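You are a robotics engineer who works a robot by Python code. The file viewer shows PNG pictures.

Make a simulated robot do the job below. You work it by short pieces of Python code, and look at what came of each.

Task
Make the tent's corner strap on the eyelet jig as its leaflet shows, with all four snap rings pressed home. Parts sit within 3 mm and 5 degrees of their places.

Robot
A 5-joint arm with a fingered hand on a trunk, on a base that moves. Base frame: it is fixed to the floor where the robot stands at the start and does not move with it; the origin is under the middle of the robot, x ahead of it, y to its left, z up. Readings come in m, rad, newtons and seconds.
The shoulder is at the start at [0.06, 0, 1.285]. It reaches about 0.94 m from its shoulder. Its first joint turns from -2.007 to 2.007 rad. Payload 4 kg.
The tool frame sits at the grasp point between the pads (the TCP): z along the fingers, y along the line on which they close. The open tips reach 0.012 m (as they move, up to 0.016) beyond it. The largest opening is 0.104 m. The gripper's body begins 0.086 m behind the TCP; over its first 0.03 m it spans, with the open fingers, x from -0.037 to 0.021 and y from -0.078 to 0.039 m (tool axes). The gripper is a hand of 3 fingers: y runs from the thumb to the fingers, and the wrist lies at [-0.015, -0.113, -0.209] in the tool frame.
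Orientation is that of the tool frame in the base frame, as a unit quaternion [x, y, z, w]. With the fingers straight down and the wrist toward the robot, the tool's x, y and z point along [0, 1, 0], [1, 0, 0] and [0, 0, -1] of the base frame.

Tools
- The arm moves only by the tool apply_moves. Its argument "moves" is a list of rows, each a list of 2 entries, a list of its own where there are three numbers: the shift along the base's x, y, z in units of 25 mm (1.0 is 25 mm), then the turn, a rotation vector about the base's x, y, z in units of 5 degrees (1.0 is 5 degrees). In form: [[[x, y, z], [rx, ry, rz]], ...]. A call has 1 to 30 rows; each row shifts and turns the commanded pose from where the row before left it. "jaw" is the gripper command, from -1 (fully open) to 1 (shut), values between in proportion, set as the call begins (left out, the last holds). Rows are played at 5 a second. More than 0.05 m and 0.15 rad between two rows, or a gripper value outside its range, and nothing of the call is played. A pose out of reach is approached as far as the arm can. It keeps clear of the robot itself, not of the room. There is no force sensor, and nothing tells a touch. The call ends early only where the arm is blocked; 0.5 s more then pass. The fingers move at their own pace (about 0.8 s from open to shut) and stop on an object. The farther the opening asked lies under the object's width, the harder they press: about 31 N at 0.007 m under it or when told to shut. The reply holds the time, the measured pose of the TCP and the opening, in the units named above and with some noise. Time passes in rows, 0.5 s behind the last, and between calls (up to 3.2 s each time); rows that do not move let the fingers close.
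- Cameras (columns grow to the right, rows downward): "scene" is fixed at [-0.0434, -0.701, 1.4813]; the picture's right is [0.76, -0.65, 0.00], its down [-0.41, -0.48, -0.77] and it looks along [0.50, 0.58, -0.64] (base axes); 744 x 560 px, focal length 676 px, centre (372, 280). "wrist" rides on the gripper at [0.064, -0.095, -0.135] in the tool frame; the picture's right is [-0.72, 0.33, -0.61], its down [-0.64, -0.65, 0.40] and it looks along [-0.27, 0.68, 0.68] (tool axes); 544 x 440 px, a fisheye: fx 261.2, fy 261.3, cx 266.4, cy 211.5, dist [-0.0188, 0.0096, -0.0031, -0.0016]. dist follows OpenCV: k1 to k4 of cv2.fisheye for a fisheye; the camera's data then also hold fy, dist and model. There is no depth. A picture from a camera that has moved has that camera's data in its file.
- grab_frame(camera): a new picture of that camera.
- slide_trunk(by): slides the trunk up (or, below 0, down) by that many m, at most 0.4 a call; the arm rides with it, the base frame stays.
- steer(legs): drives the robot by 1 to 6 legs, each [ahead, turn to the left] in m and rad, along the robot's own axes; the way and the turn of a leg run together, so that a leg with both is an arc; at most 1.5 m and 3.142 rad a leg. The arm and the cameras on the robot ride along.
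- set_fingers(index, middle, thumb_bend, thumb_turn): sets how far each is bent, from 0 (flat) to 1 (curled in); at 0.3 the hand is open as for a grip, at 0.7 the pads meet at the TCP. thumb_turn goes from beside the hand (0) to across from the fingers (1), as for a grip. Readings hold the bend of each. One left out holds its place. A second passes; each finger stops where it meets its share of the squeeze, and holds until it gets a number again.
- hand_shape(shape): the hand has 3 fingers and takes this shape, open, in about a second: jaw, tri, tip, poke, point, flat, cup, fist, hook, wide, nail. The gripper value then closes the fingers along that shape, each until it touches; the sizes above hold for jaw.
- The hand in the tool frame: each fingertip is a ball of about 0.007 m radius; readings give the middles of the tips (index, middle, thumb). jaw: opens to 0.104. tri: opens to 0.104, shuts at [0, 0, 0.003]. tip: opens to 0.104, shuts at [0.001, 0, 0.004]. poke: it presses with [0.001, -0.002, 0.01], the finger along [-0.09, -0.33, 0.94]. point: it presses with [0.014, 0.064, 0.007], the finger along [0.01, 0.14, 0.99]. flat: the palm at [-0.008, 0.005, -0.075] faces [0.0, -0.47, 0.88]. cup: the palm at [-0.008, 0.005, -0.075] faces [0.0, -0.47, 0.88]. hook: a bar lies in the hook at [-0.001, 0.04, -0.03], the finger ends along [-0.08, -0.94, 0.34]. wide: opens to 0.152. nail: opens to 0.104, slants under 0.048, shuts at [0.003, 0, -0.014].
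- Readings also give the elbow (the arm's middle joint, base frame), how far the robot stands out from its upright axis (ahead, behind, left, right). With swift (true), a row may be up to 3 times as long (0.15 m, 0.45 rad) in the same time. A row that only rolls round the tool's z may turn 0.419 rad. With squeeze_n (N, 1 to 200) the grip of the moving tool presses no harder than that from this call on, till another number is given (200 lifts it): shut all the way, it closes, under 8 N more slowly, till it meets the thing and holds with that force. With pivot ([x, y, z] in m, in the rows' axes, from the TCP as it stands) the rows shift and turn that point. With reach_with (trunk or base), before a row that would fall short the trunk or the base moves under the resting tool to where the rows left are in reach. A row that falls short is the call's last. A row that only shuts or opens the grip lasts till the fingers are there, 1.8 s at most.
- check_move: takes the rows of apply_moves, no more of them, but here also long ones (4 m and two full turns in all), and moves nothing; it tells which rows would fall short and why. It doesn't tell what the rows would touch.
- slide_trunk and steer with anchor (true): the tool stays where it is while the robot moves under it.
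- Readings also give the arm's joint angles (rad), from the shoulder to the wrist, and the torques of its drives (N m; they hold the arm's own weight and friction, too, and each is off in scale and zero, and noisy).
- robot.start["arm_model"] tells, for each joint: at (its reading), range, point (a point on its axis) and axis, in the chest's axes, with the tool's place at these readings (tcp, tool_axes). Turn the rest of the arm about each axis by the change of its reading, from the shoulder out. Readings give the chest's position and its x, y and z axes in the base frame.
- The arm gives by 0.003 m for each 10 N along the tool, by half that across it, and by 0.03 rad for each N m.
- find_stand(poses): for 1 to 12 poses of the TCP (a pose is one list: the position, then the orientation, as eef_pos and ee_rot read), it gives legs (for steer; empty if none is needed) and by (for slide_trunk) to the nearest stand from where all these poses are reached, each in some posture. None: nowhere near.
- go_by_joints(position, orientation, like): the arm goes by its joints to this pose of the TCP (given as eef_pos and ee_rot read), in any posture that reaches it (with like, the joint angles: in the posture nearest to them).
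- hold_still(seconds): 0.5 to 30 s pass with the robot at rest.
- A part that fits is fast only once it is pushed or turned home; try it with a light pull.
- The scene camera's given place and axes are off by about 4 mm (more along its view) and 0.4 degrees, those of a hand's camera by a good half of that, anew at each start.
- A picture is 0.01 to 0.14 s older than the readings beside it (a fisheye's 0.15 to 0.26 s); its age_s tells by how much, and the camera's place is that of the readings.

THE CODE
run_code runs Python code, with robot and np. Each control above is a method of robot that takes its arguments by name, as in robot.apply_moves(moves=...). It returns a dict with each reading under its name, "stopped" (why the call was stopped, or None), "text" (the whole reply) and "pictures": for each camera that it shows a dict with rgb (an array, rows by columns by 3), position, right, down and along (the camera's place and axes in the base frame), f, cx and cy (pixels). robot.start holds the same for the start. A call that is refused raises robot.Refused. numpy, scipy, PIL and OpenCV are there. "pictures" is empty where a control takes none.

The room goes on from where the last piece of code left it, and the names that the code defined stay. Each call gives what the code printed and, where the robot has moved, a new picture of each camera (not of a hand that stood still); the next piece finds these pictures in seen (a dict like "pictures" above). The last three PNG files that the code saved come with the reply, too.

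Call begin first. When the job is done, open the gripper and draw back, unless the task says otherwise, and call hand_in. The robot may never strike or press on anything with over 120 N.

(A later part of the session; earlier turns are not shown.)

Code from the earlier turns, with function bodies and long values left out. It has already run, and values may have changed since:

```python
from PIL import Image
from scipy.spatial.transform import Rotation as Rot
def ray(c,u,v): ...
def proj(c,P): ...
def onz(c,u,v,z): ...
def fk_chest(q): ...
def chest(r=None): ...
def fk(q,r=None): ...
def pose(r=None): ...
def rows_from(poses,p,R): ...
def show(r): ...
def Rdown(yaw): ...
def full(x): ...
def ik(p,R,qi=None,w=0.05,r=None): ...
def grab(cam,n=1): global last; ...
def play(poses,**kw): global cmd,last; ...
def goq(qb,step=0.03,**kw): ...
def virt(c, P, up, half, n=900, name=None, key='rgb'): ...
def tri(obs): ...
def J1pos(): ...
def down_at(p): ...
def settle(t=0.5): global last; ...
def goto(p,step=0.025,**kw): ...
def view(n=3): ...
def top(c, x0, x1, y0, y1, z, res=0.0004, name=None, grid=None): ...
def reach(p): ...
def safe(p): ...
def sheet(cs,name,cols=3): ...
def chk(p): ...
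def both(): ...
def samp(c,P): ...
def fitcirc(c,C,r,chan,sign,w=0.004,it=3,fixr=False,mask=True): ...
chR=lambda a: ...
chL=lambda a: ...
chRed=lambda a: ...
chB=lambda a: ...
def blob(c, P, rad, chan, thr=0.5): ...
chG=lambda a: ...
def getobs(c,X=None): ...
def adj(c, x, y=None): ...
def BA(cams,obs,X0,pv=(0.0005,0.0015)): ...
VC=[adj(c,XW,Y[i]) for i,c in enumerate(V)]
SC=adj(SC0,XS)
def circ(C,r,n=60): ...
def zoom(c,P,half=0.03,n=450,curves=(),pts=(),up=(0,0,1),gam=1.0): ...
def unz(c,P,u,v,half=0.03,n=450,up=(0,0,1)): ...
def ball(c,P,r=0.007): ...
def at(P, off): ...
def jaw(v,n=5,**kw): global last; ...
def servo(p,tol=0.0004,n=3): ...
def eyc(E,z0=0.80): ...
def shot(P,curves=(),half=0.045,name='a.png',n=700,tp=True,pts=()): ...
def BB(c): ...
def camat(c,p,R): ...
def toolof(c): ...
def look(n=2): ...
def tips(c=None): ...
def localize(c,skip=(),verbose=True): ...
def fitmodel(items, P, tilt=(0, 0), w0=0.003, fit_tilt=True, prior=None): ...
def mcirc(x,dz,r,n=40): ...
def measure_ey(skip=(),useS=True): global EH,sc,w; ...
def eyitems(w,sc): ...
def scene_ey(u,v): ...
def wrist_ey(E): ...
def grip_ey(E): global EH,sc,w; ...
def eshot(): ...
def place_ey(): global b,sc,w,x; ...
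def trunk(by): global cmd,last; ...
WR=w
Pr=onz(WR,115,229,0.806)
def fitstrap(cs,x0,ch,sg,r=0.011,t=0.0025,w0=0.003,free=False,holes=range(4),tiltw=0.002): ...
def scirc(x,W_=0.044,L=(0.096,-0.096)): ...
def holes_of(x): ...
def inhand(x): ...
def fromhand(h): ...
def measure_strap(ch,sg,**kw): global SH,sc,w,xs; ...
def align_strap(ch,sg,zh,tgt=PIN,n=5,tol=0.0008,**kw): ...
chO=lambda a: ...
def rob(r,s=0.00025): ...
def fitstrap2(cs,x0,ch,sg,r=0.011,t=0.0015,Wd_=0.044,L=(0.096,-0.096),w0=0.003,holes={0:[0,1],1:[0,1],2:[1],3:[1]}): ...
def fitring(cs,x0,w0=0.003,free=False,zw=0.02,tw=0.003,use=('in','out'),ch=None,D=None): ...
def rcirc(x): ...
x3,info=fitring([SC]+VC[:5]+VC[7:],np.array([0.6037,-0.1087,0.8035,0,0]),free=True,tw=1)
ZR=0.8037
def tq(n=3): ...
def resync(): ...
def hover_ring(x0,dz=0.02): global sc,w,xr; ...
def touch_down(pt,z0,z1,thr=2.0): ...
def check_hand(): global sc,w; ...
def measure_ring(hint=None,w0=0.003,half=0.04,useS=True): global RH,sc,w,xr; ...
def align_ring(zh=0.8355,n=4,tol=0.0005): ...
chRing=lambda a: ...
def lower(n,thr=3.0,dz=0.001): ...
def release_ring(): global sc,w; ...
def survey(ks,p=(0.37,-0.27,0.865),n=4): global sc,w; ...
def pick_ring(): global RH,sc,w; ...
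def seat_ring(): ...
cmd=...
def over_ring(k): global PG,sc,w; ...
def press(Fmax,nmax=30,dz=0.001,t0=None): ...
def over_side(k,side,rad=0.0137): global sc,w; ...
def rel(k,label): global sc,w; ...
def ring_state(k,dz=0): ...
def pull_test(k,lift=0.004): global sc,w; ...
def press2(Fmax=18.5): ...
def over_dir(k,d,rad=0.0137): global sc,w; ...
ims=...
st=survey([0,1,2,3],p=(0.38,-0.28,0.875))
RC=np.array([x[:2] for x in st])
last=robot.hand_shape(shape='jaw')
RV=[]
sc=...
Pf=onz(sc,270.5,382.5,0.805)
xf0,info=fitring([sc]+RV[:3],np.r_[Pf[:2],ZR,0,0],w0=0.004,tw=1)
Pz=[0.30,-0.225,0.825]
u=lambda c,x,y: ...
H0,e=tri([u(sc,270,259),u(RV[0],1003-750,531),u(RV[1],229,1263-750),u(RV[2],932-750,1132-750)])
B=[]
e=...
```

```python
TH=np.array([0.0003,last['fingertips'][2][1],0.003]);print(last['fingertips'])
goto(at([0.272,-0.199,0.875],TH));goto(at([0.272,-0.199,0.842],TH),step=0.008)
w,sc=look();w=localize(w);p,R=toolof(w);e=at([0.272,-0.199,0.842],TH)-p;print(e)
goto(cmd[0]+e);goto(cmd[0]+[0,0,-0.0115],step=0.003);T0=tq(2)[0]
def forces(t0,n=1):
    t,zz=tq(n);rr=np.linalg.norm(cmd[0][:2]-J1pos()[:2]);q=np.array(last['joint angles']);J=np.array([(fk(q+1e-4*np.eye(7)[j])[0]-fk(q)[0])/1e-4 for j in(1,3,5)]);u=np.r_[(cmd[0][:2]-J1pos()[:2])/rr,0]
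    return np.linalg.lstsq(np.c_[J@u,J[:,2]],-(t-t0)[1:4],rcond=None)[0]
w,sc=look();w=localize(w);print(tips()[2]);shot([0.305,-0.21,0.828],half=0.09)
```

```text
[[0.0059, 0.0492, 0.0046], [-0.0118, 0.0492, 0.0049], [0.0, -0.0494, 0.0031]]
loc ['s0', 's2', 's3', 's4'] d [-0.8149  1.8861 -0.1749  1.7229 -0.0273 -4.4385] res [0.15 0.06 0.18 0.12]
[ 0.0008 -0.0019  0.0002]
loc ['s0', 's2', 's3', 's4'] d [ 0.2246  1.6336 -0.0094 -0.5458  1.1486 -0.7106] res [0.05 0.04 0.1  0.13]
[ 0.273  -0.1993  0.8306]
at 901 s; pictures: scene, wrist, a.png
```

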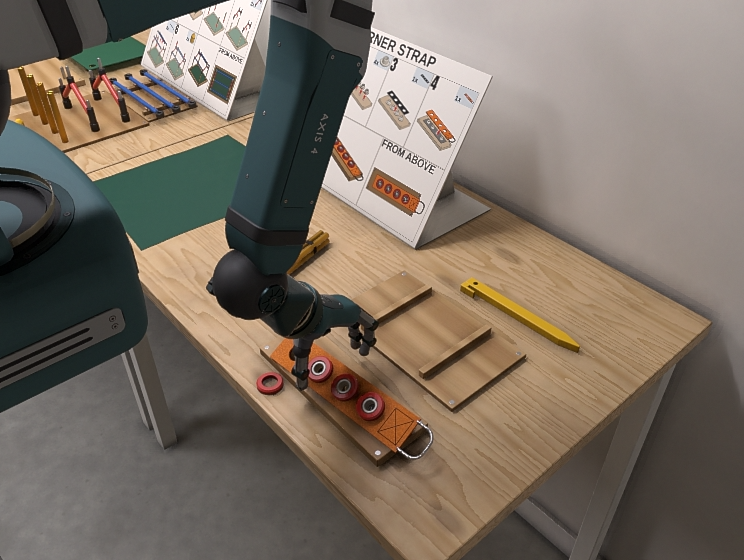

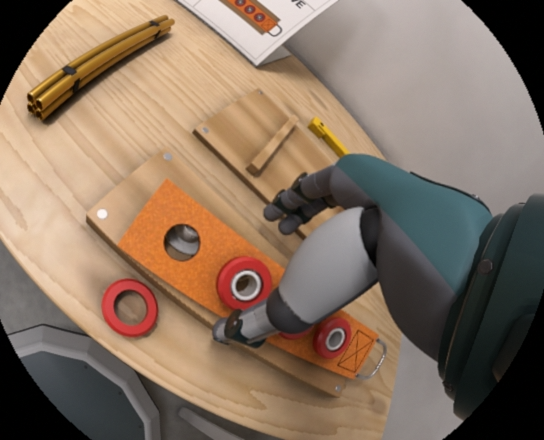

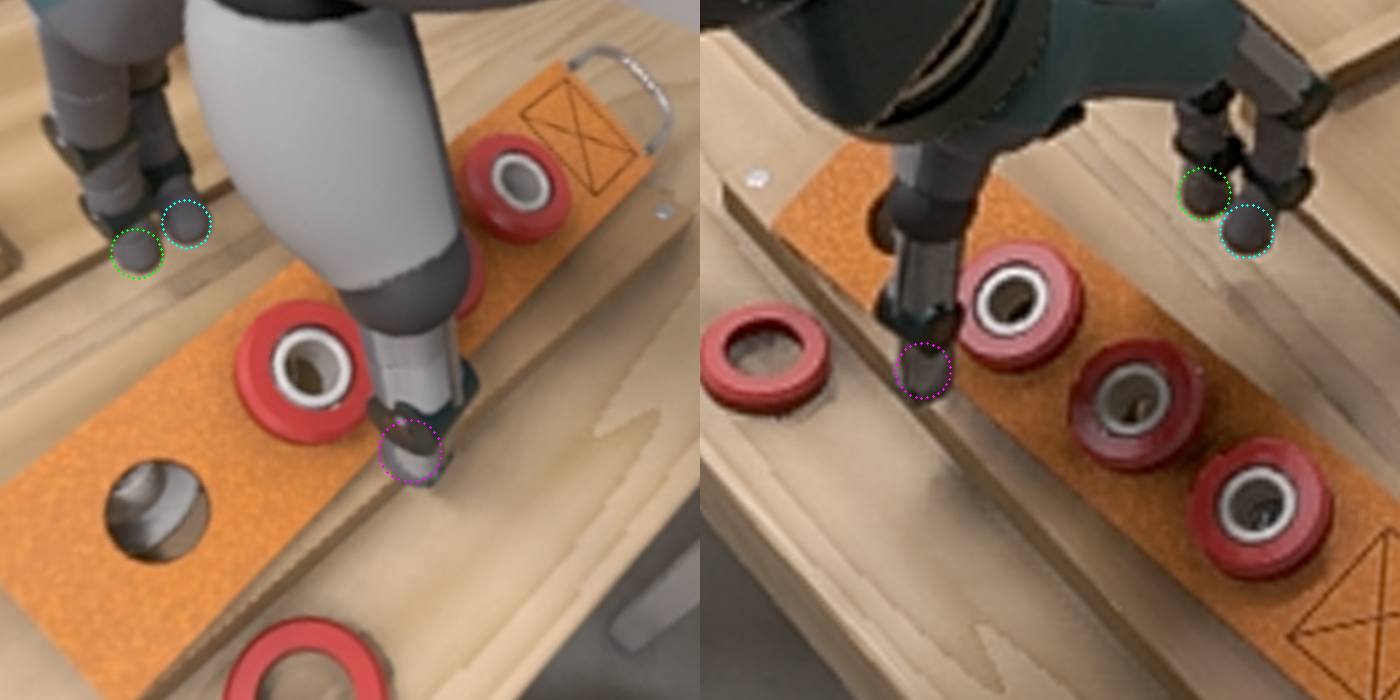

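```python
ra={1:np.array([0.3041,-0.196,0.8335,0.047,-0.44]),3:np.array([0.3139,-0.2868,0.8331,0.06,-0.43])}
def track():
    global w,sc
    w,sc=look(2);w=localize(w,verbose=False);o=''
    for i in ra:
        x,info=fitring([w,sc],ra[i],w0=0.004);ra[i]=x[:5];o+=' r%d %s'%(i,np.round(x[:5],4))
    return o
print(track())
def nudge(d,n,Fm=4):
    for i in range(n):
        goto(cmd[0]+d);f=forces(T0);o=track();print(np.round(tips()[2],4),'F',np.round(f,1),o)
        if np.abs(f).max()>Fm: break
    shot([0.305,-0.21,0.828],half=0.09,tp=False)
goto(cmd[0]+[0.004,0.0004,0]);nudge([0.002,0.0002,0],4)
```

```text
r1 [ 0.3044 -0.1958  0.8331  0.0519 -0.4923] r3 [ 0.3139 -0.2868  0.833   0.0496 -0.4402]
[ 0.2783 -0.1991  0.8308] F [-0.1  0.5]  r1 [ 0.3044 -0.1958  0.833   0.0592 -0.5002] r3 [ 0.3139 -0.2867  0.833   0.0615 -0.4493]
[ 0.2806 -0.1988  0.8307] F [-0.4  0.2]  r1 [ 0.3051 -0.1957  0.8335  0.0616 -0.4795] r3 [ 0.3141 -0.2868  0.833   0.0555 -0.4327]
[ 0.2827 -0.1978  0.8306] F [-0.7  1.9]  r1 [ 0.3075 -0.1951  0.8334  0.0414 -0.4877] r3 [ 0.3139 -0.2866  0.8331  0.0372 -0.4489]
[ 0.2841 -0.1977  0.8305] F [-0.3  0.4]  r1 [ 0.309  -0.1949  0.8333  0.028  -0.4867] r3 [ 0.3138 -0.2865  0.833   0.0367 -0.4454]
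at 910 s; pictures: scene, wrist, a.png
```

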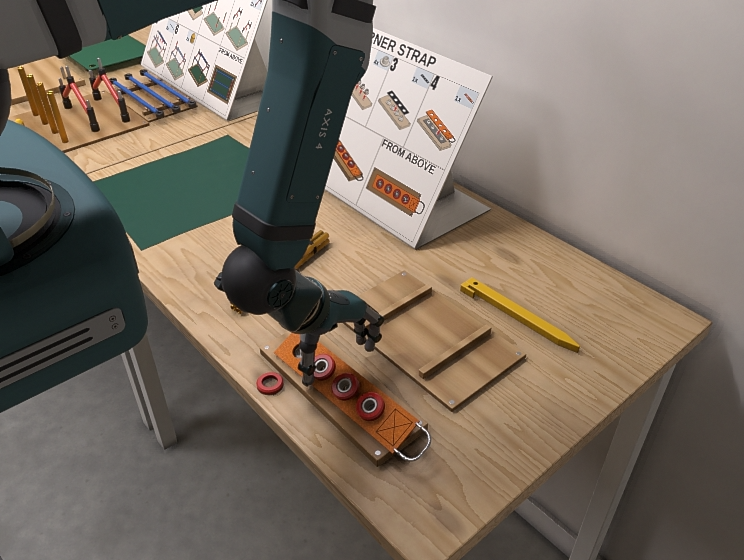

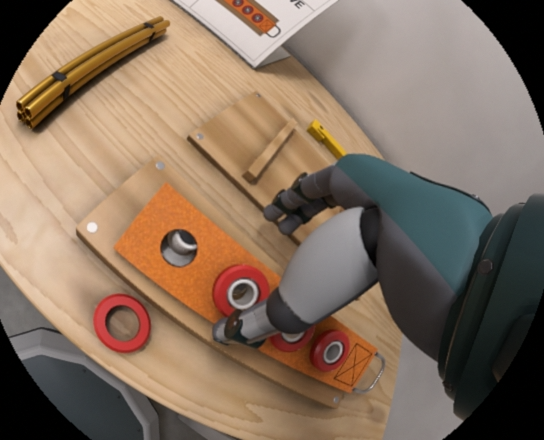

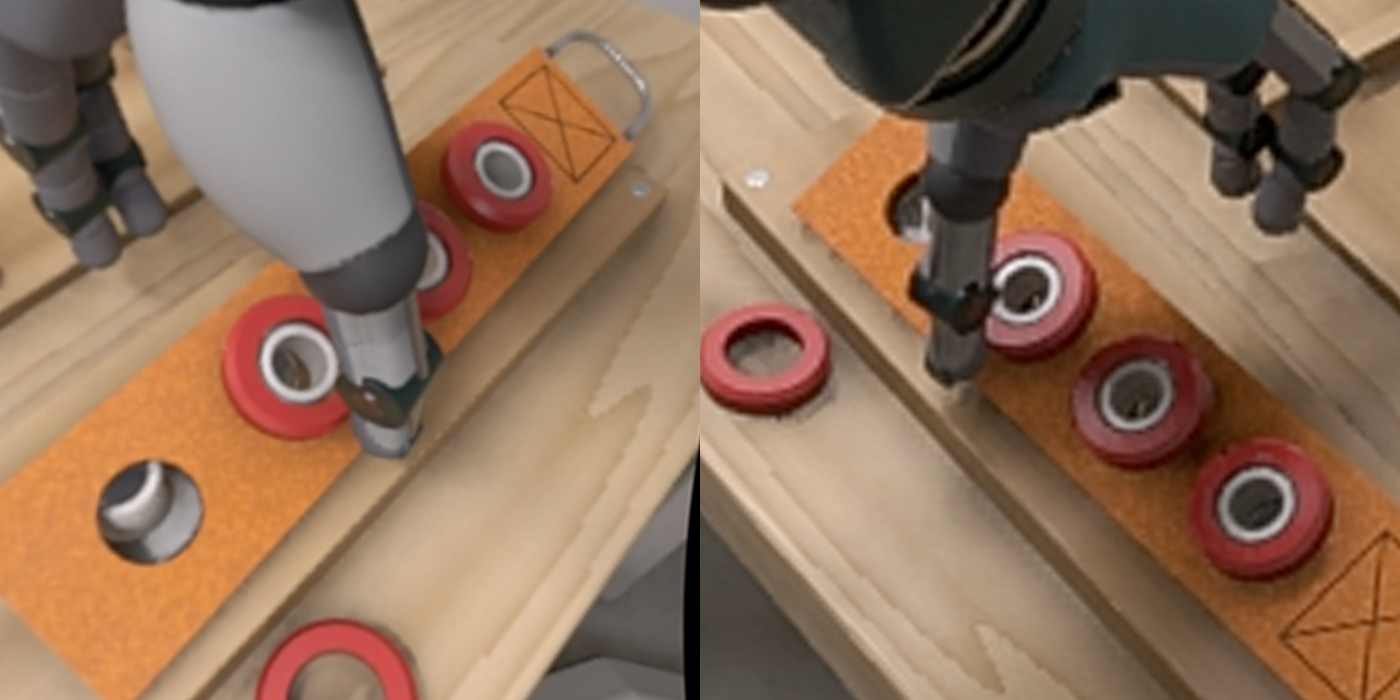

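```python
nudge([0.0015,0.0001,0],4)
```

```text
[ 0.2863 -0.1981  0.8304] F [-0.6  1.4]  r1 [ 0.3117 -0.1949  0.834   0.0521 -0.4085] r3 [ 0.3153 -0.2867  0.8319  0.0302 -0.3578]
[ 0.2878 -0.1979  0.8303] F [-0.6  0.5]  r1 [ 0.3142 -0.1949  0.8342  0.0505 -0.3152] r3 [ 0.3165 -0.2869  0.8309  0.0378 -0.2624]
[ 0.2893 -0.1976  0.8303] F [-1.   1.1]  r1 [ 0.3147 -0.195   0.8342  0.0499 -0.3292] r3 [ 0.3164 -0.287   0.831   0.0384 -0.2833]
[ 0.2907 -0.1975  0.8303] F [-0.9  0.9]  r1 [ 0.3162 -0.1951  0.8338  0.0429 -0.3184] r3 [ 0.3165 -0.287   0.8309  0.0397 -0.2675]
at 917 s; pictures: scene, wrist, a.png
```

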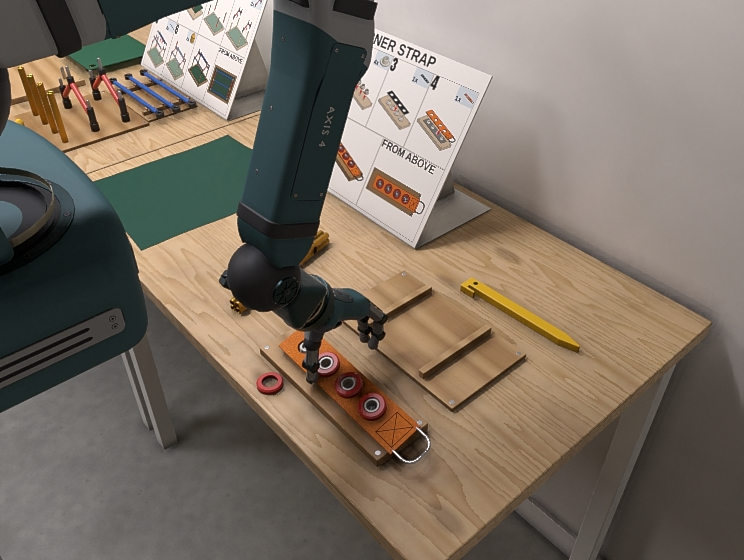

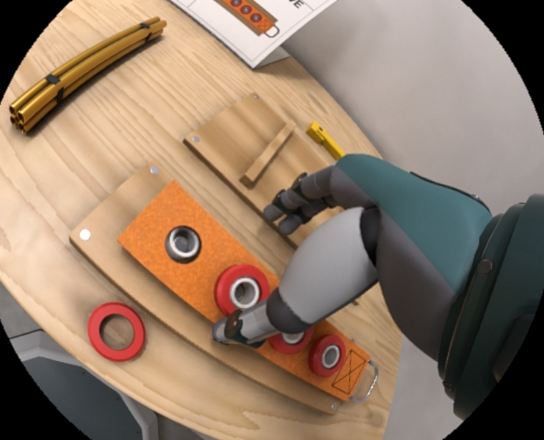

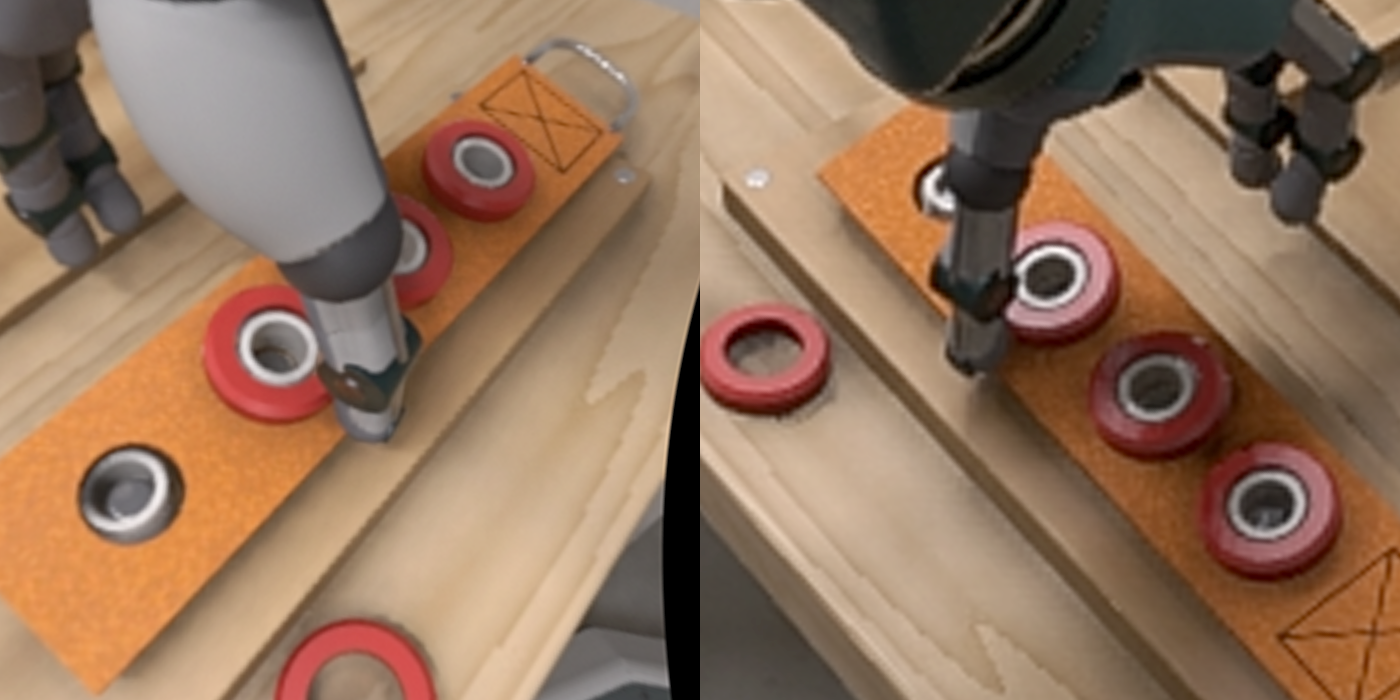

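```python
nudge([0.001,0,0],2,Fm=3);Image.open('a.png').save('b.png')
goto(cmd[0]+[-0.008,0,0.004],step=0.002);print(track());shot([0.305,-0.21,0.828],half=0.09,tp=False)
```

```text
[ 0.2907 -0.1975  0.8302] F [-0.6  0. ]  r1 [ 0.3161 -0.1951  0.8339  0.0303 -0.3061] r3 [ 0.3166 -0.287   0.8308  0.0388 -0.2697]
[ 0.2925 -0.1977  0.8301] F [-0.9  1.2]  r1 [ 0.3193 -0.1943  0.8265 -0.0097 -0.0223] r3 [ 0.3191 -0.2866  0.8267  0.0067 -0.0197]
 r1 [ 0.3193 -0.1943  0.8266 -0.0038 -0.0215] r3 [ 0.3191 -0.2866  0.8267  0.0077 -0.016 ]
at 922 s; pictures: scene, wrist, b.png, a.png
```

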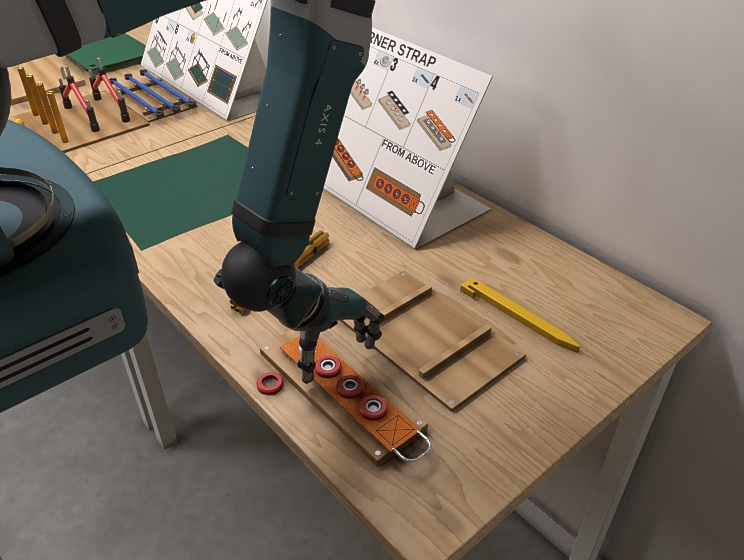

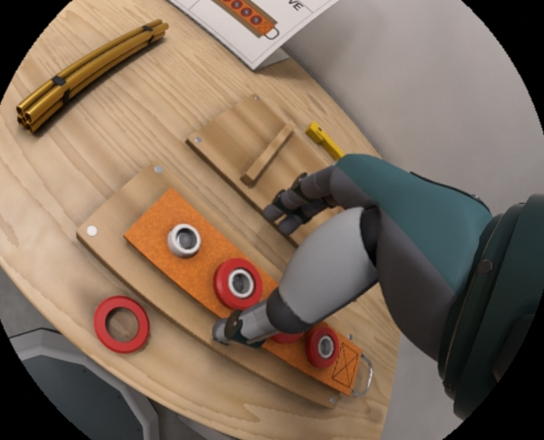

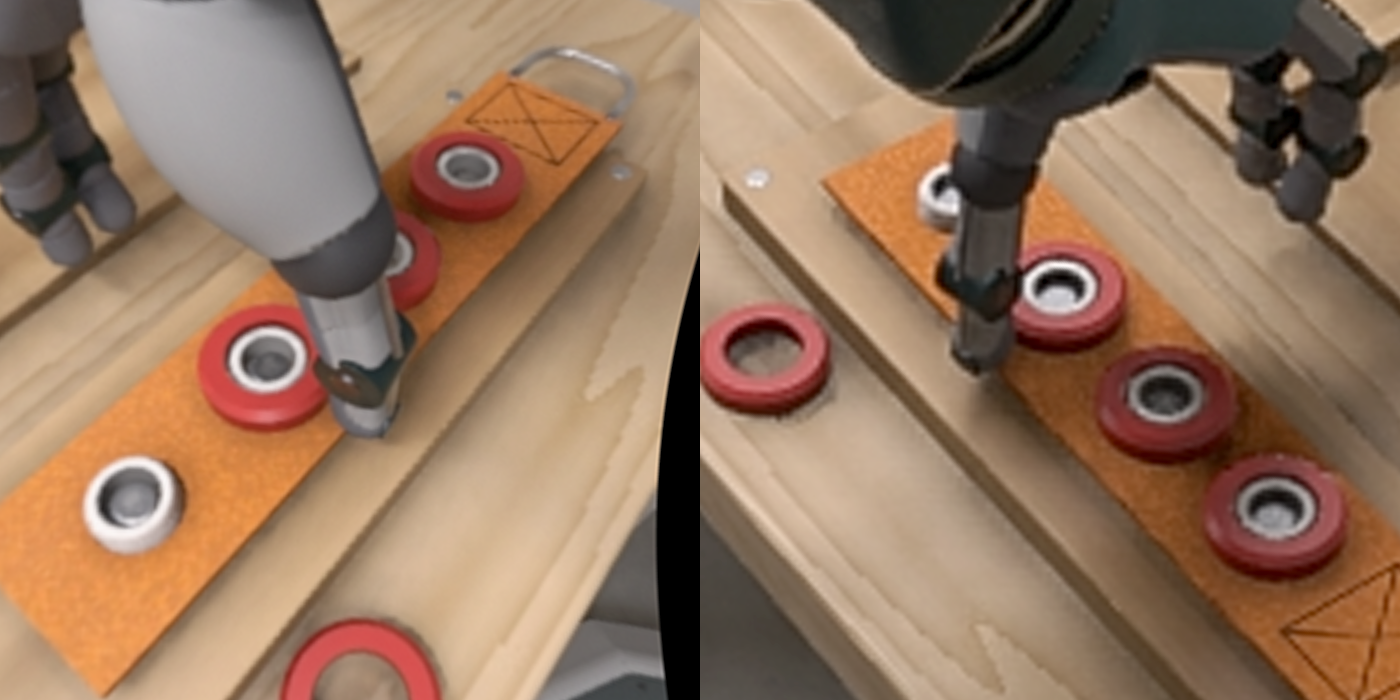

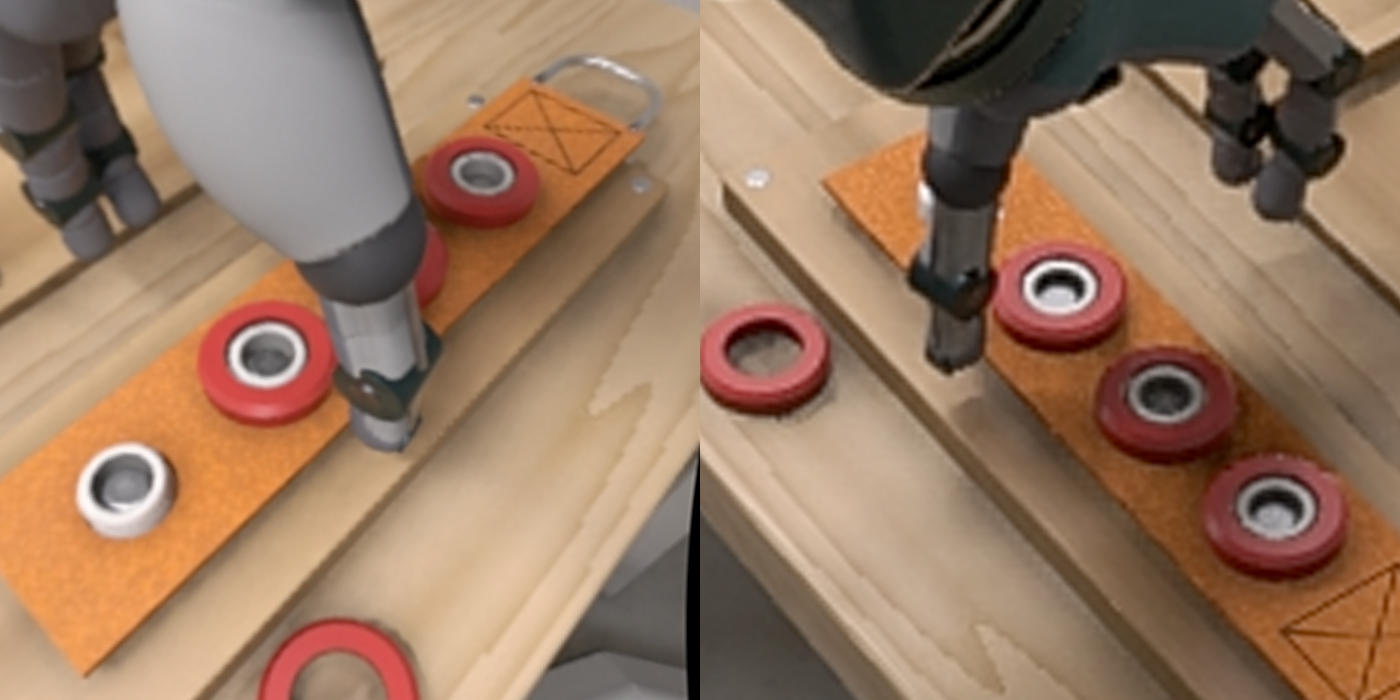

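```python
goto(cmd[0]*[1,1,0]+[0,0,0.885],step=0.008)
print('bundle',[onz(sc,*p,0.812) for p in[(230,304),(243,313),(322,230),(330,240),(285,280)]])
print('jig corners',[onz(sc,*p,0.8135) for p in[(260,348),(307,321)]])
print('table edge',[onz(w,*p,0.80) for p in[(0,262),(60,345),(150,410)]])
last=robot.set_fingers(index=0.0,middle=0.0,thumb_bend=0.3,thumb_turn=1.0);settle();print(last['fingertips'],last['bend'])
goto([0.32,-0.14,0.87]);w,sc=look(3);w=localize(w)
xr,info=fitring([w,sc],xf0,tw=1);print(xr,info);shot(cmd[0]+[0.02,0,-0.02],half=0.13)
```

```text
bundle [array([0.2945, 0.0136, 0.812 ]), array([ 0.2984, -0.0164,  0.812 ]), array([0.5176, 0.0774, 0.812 ]), array([0.5099, 0.0451, 0.812 ]), array([0.3902, 0.0066, 0.812 ])]
jig corners [array([ 0.2761, -0.0957,  0.8135]), array([ 0.3589, -0.0937,  0.8135])]
table edge [array([ 0.225 , -0.0664,  0.8   ]), array([ 0.2172, -0.1281,  0.8   ]), array([ 0.2163, -0.1951,  0.8   ])]
[[0.0123, 0.0964, -0.0232], [-0.0105, 0.1057, -0.0194], [0.0009, -0.058, 0.0023]] [0.0, 0.0, 0.32, 1.0]
loc ['s0', 's1', 's2', 's3', 's4', 's5'] d [-0.1038  0.9176  0.625   5.16   -2.7588 -3.6984] res [0.13 0.45 0.06 0.14 0.12 0.22]
[ 0.2539 -0.1504  0.8044  0.      0.      0.0105  0.0177  0.0075] Win:72/0.17 Wout:72/0.06 Sin:72/0.26 Sout:66/0.33
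at 927 s; pictures: scene, wrist, a.png
```

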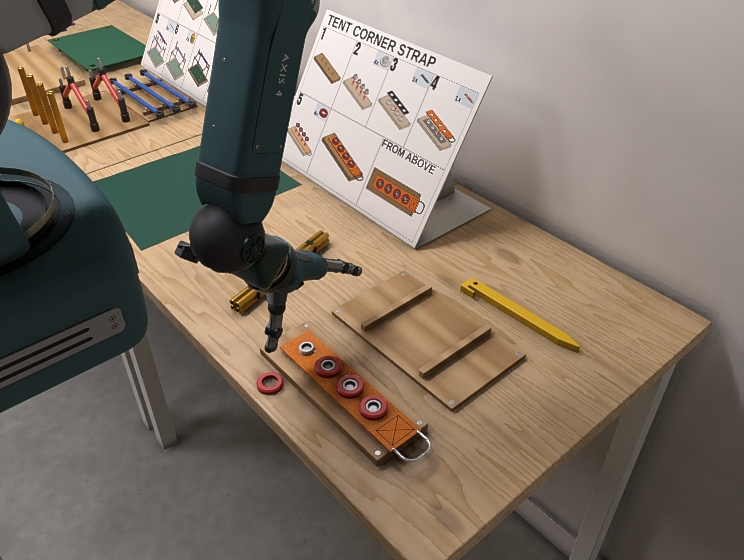

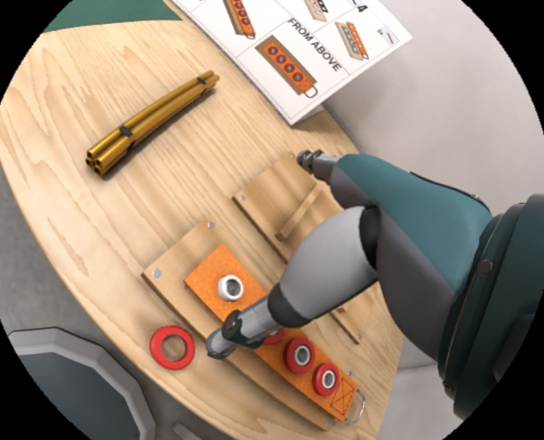

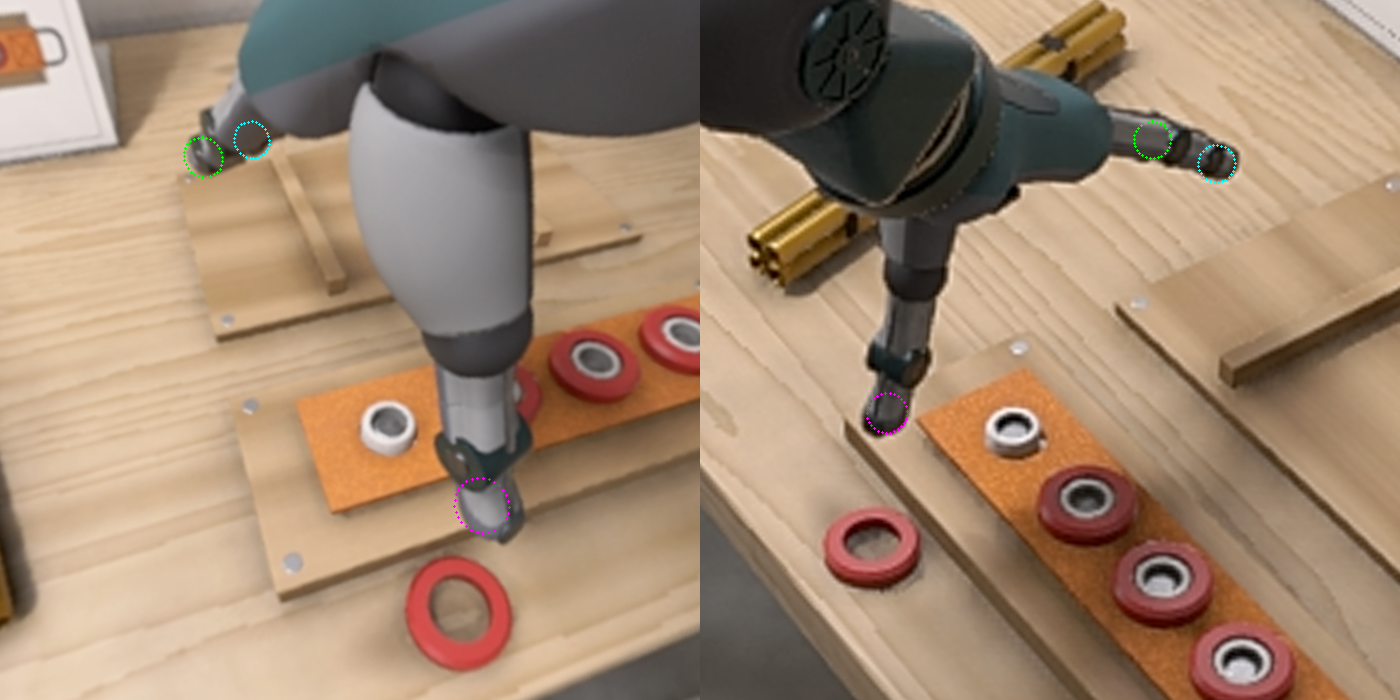

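```python
import inspect
w,sc=look(3);w=localize(w)
xr,info=fitring([w,sc],np.r_[0.2539,-0.1504,ZR,0,0],w0=0.004,zw=30,tw=1);print(xr,info)
print(last['fingertips'],last['eef_pos'])
sheet([zoom(c,[0.29,-0.15,0.81],0.12,700,gam=0.85) for c in(w,sc)],'a.png',2)
from PIL import Image
Image.fromarray(sc['rgb'].astype(np.uint8)).resize((1116,840)).save('b.png')
```

```text
loc ['s0', 's1', 's2', 's3', 's4', 's5'] d [-0.0576  0.9741  0.636   5.0274 -2.8245 -3.8115] res [0.13 0.5  0.07 0.15 0.14 0.21]
[ 0.2541 -0.1504  0.8037  0.      0.      0.0105  0.0178  0.0075] Win:72/0.17 Wout:72/0.16 Sin:72/0.30 Sout:51/0.59
[[0.0125, 0.096, -0.0243], [-0.0113, 0.1058, -0.02], [0.0009, -0.058, 0.0023]] [0.3209, -0.1399, 0.8704]
at 928 s; pictures: scene, wrist, a.png, b.png
```

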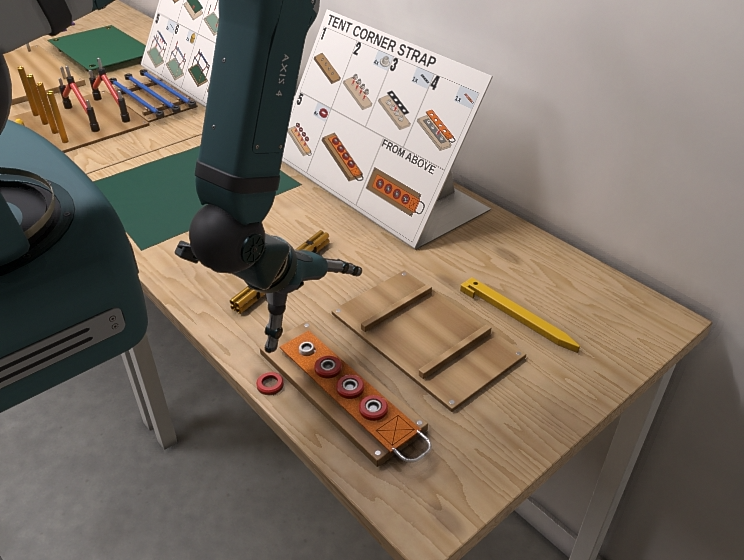

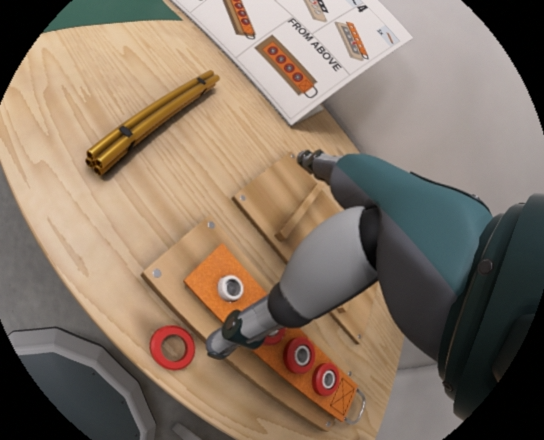

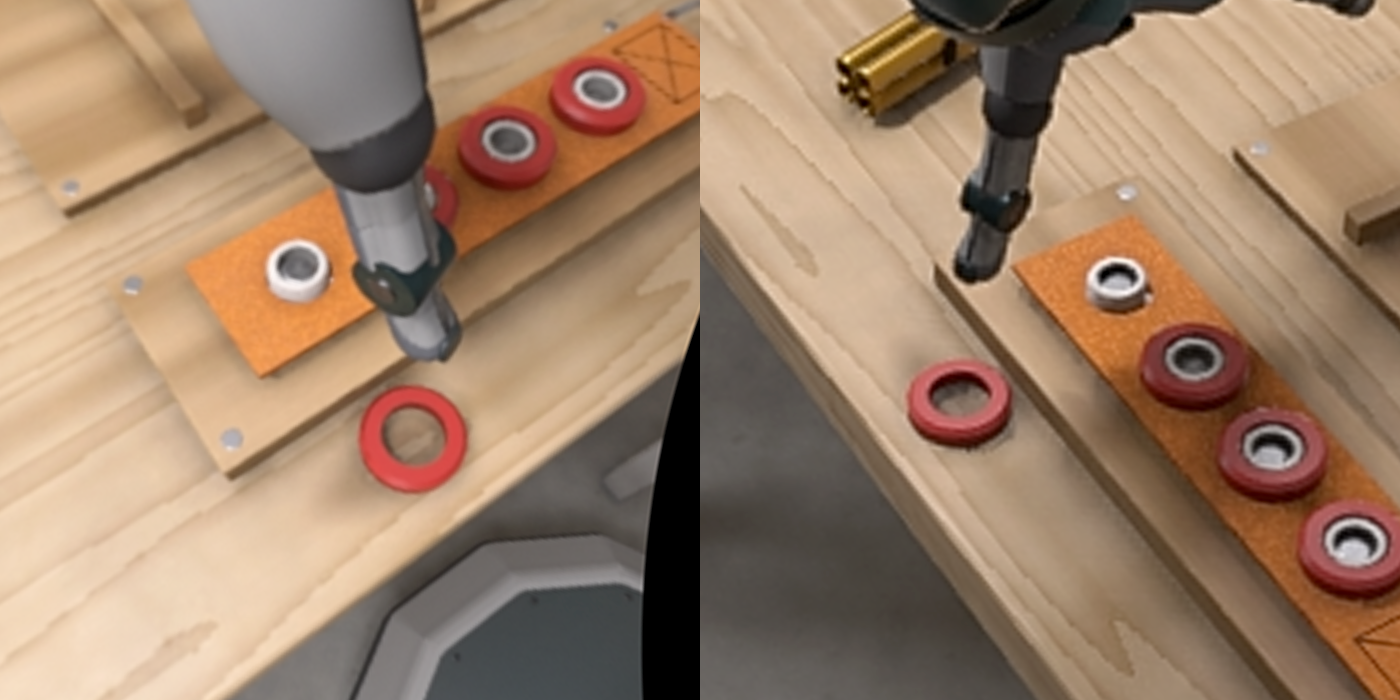

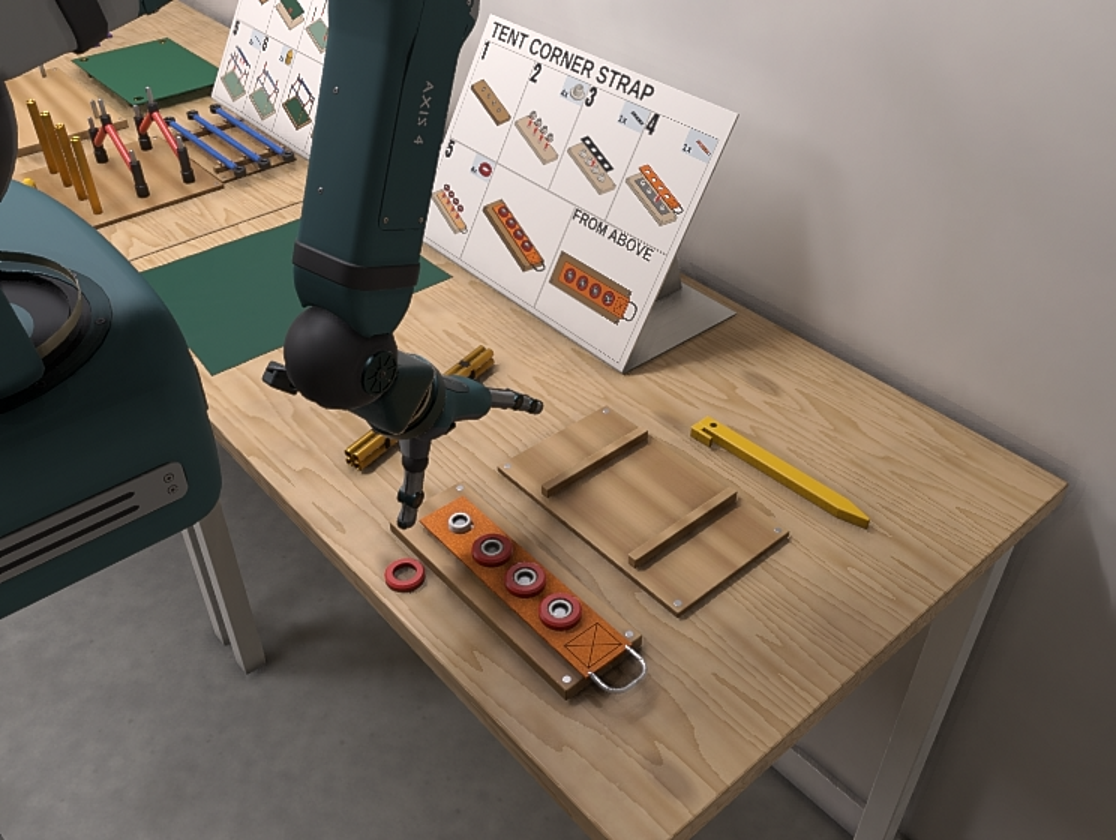

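```python
TH=np.array([0.0009,-0.0585,0.0023])
P=np.array([xr[0],xr[1],0.84])
goto(at(P,TH),step=0.01);P[2]=0.824;goto(at(P,TH),step=0.005)
w,sc=look(3);w=localize(w);print(tips(),last['stopped'])
x,info=fitring([w,sc],xr,w0=0.003,zw=30,tw=1);print(x,info)
shot([xr[0],xr[1],0.812],rcirc(x),half=0.04)
```

```text
loc ['s0', 's1', 's2', 's3', 's4'] d [ 0.0063  1.7015  0.0323  4.7736  0.3716 -1.0038] res [0.1  1.22 0.25 0.08 0.1 ]
[[ 0.4011 -0.0997  0.8508]
 [ 0.4164 -0.1204  0.8464]
 [ 0.2546 -0.1485  0.824 ]] None
[ 0.254  -0.1503  0.8037 -0.      0.      0.0105  0.0178  0.0075] Win:49/0.15 Wout:58/0.20 Sin:59/0.21 Sout:49/0.52
at 931 s; pictures: scene, wrist, a.png
```

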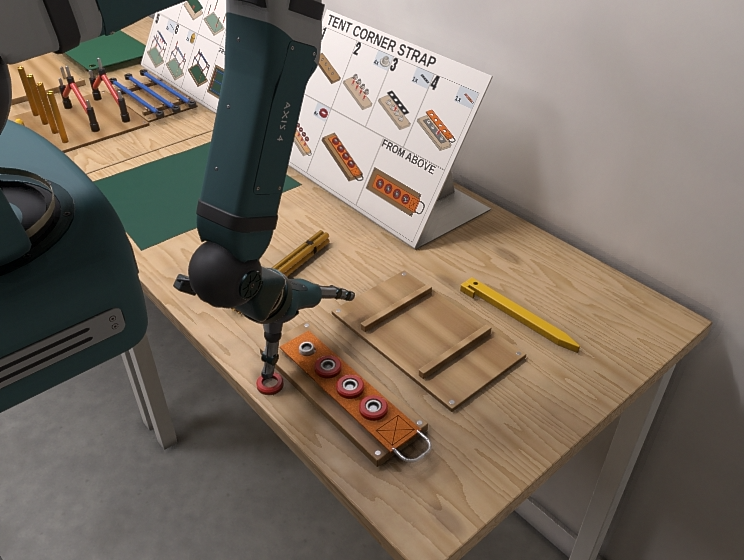

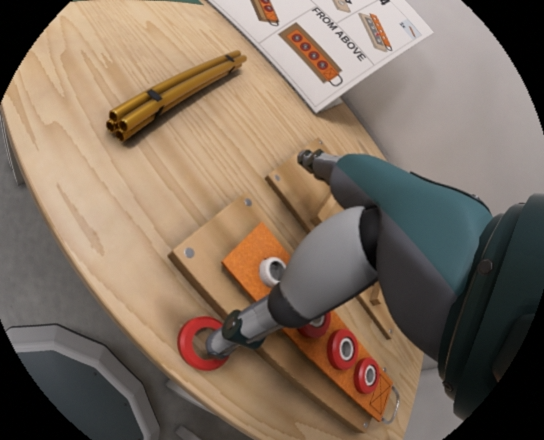

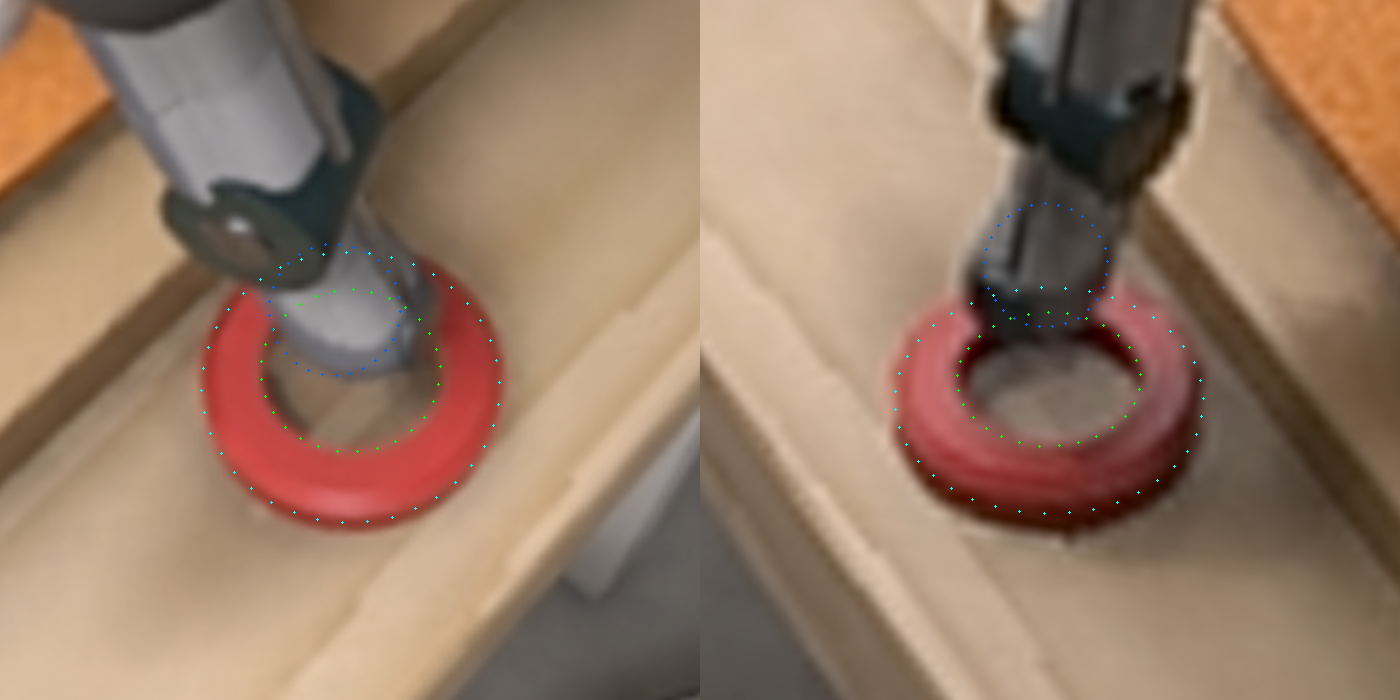

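```python
goto(cmd[0]+[0.001,-0.001,-0.005],step=0.003)
lower(10,thr=2.0)
w,sc=look(3);w=localize(w);print(tips(),last['stopped'],last['fingertips'])
x,info=fitring([w,sc],xr,w0=0.003,zw=30,tw=1);print(x,info)
shot([xr[0],xr[1],0.81],rcirc(x),half=0.04)
```

```text
0.8203 F -0.7 [ -0.04  -14.92    2.235  -0.76    0.085] 0.8205 0.1441
0.8193 F -1.1 [  0.12  -15.06    2.06   -0.755   0.105] 0.8188 0.1435
0.8183 F -0.9 [ -0.16  -14.995   2.17   -0.745   0.105] 0.8186 0.1434
0.8173 F -0.9 [  0.035 -14.995   2.14   -0.755   0.08 ] 0.8182 0.1423
0.8163 F -1.0 [ -0.13  -15.04    2.19   -0.78    0.075] 0.8168 0.1423
0.8153 F -1.3 [ -0.135 -15.12    2.275  -0.74    0.105] 0.8140 0.1425
0.8143 F -0.7 [ -0.06  -14.94    2.295  -0.765   0.075] 0.8159 0.1426
0.8133 F -0.7 [ -0.15  -14.92    2.295  -0.735   0.085] 0.8137 0.1428
0.8123 F -1.2 [ -0.165 -15.1     2.39   -0.71    0.075] 0.8121 0.143
0.8113 F -0.3 [ -0.1   -14.805   2.255  -0.765   0.055] 0.8121 0.1434
loc ['s2', 's3', 's4'] d [-0.4591  2.0675 -0.1718  1.849  -1.5682  2.1458] res [0.05 0.07 0.16]
[[ 0.4024 -0.1016  0.8358]
 [ 0.4169 -0.121   0.8313]
 [ 0.2551 -0.1491  0.8087]] None [[0.0111, 0.0965, -0.0245], [-0.0113, 0.1058, -0.02], [0.0009, -0.058, 0.0023]]
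[ 0.254  -0.15    0.8037 -0.      0.      0.0103  0.0177  0.0075] Win:52/0.29 Wout:58/0.41 Sin:57/0.31 Sout:57/0.43
at 948 s; pictures: scene, wrist, a.png
```

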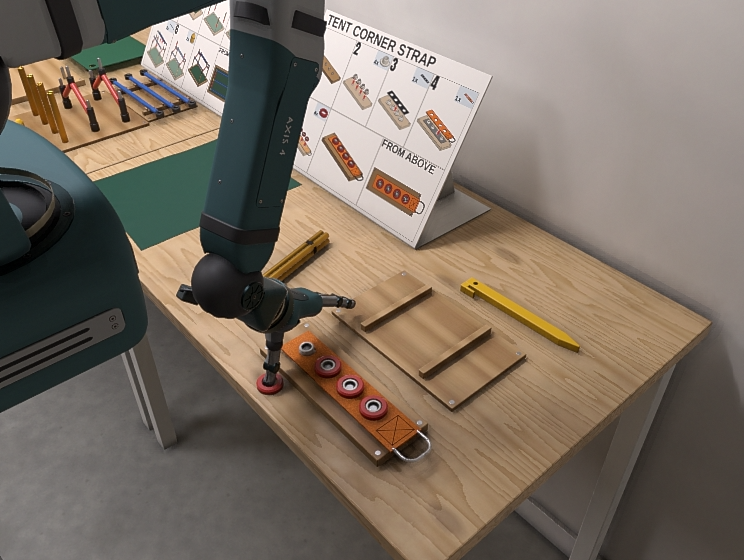

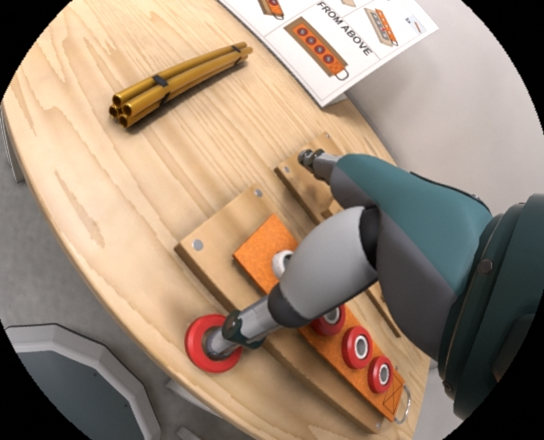

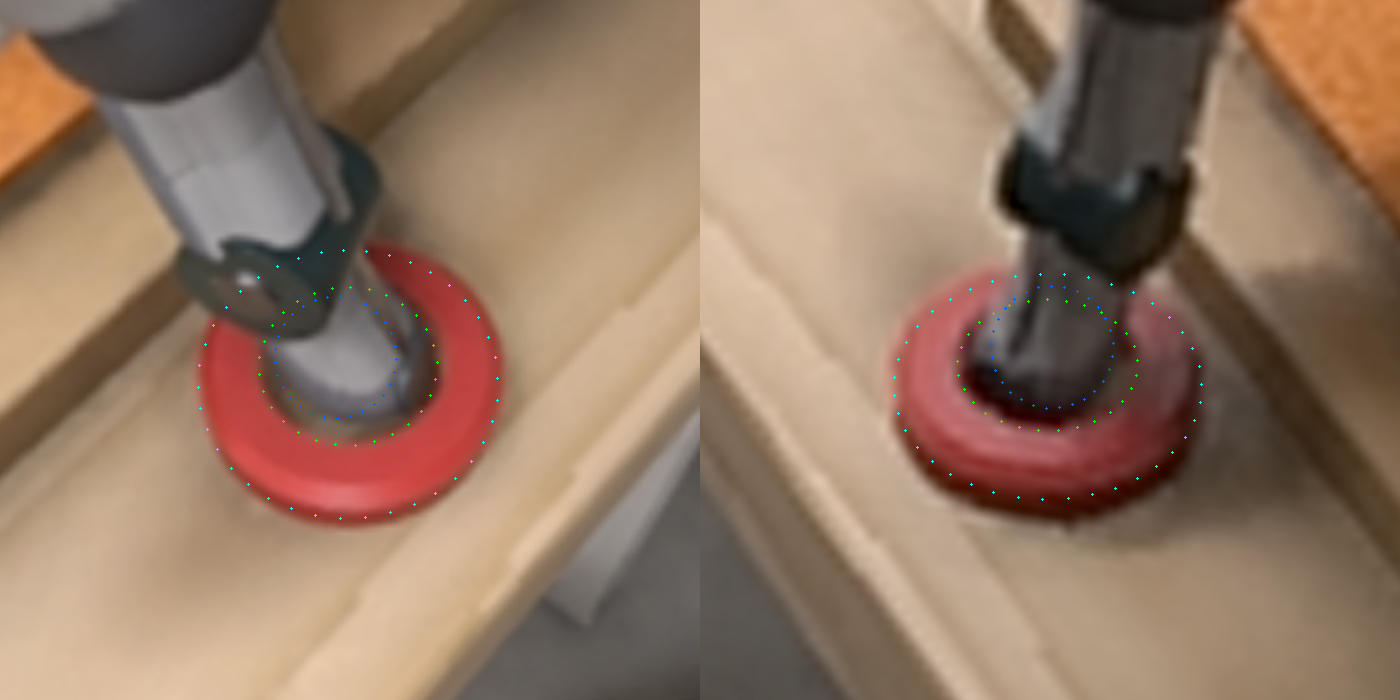

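```python
def thumb_pose(P,th):
    p=np.array(P,float)
    for i in range(5):
        R=down_at(p)[1]@Rot.from_rotvec([-th,0,0]).as_matrix();p=np.array(P)-R@TH
    return p,R
TP=cmd[0]+cmd[1]@TH;TT=0.0;print(TP)
def tgo(P,th,step=0.004):
    global TP,TT
    P=np.array(P,float);n=int(max(np.linalg.norm(P-TP)/step,abs(th-TT)/0.02))+1
    ok=play([thumb_pose(TP+(P-TP)*t,TT+(th-TT)*t) for t in np.linspace(0,1,n+1)[1:]]);TP=P;TT=th;return ok
def tlook():
    global w,sc,xr
    w,sc=look(2);w=localize(w);T=tips();print(T,last['stopped'])
    xr,info=fitring([w,sc],np.r_[T[2][:2],ZR,0,0],w0=0.005,zw=30,tw=1);print(xr,info)
    shot([xr[0],xr[1],0.81],rcirc(xr),half=0.06)
print(tgo([0.2535,-0.12,TP[2]+0.0005],0.05))
tlook()
```

```text
[ 0.2551 -0.1512  0.809 ]
True
loc ['s3'] d [ 0.025   2.0034 -0.2015  0.003  -0.031  -0.1607] res [0.03]
[[ 0.3939 -0.0552  0.8438]
 [ 0.4106 -0.073   0.8398]
 [ 0.254  -0.1178  0.8093]] None
[ 0.2532 -0.123   0.8037 -0.      0.      0.0108  0.0179  0.0075] Win:49/0.10 Wout:56/0.10 Sin:40/0.78 Sout:36/0.73
at 951 s; pictures: scene, wrist, a.png
```

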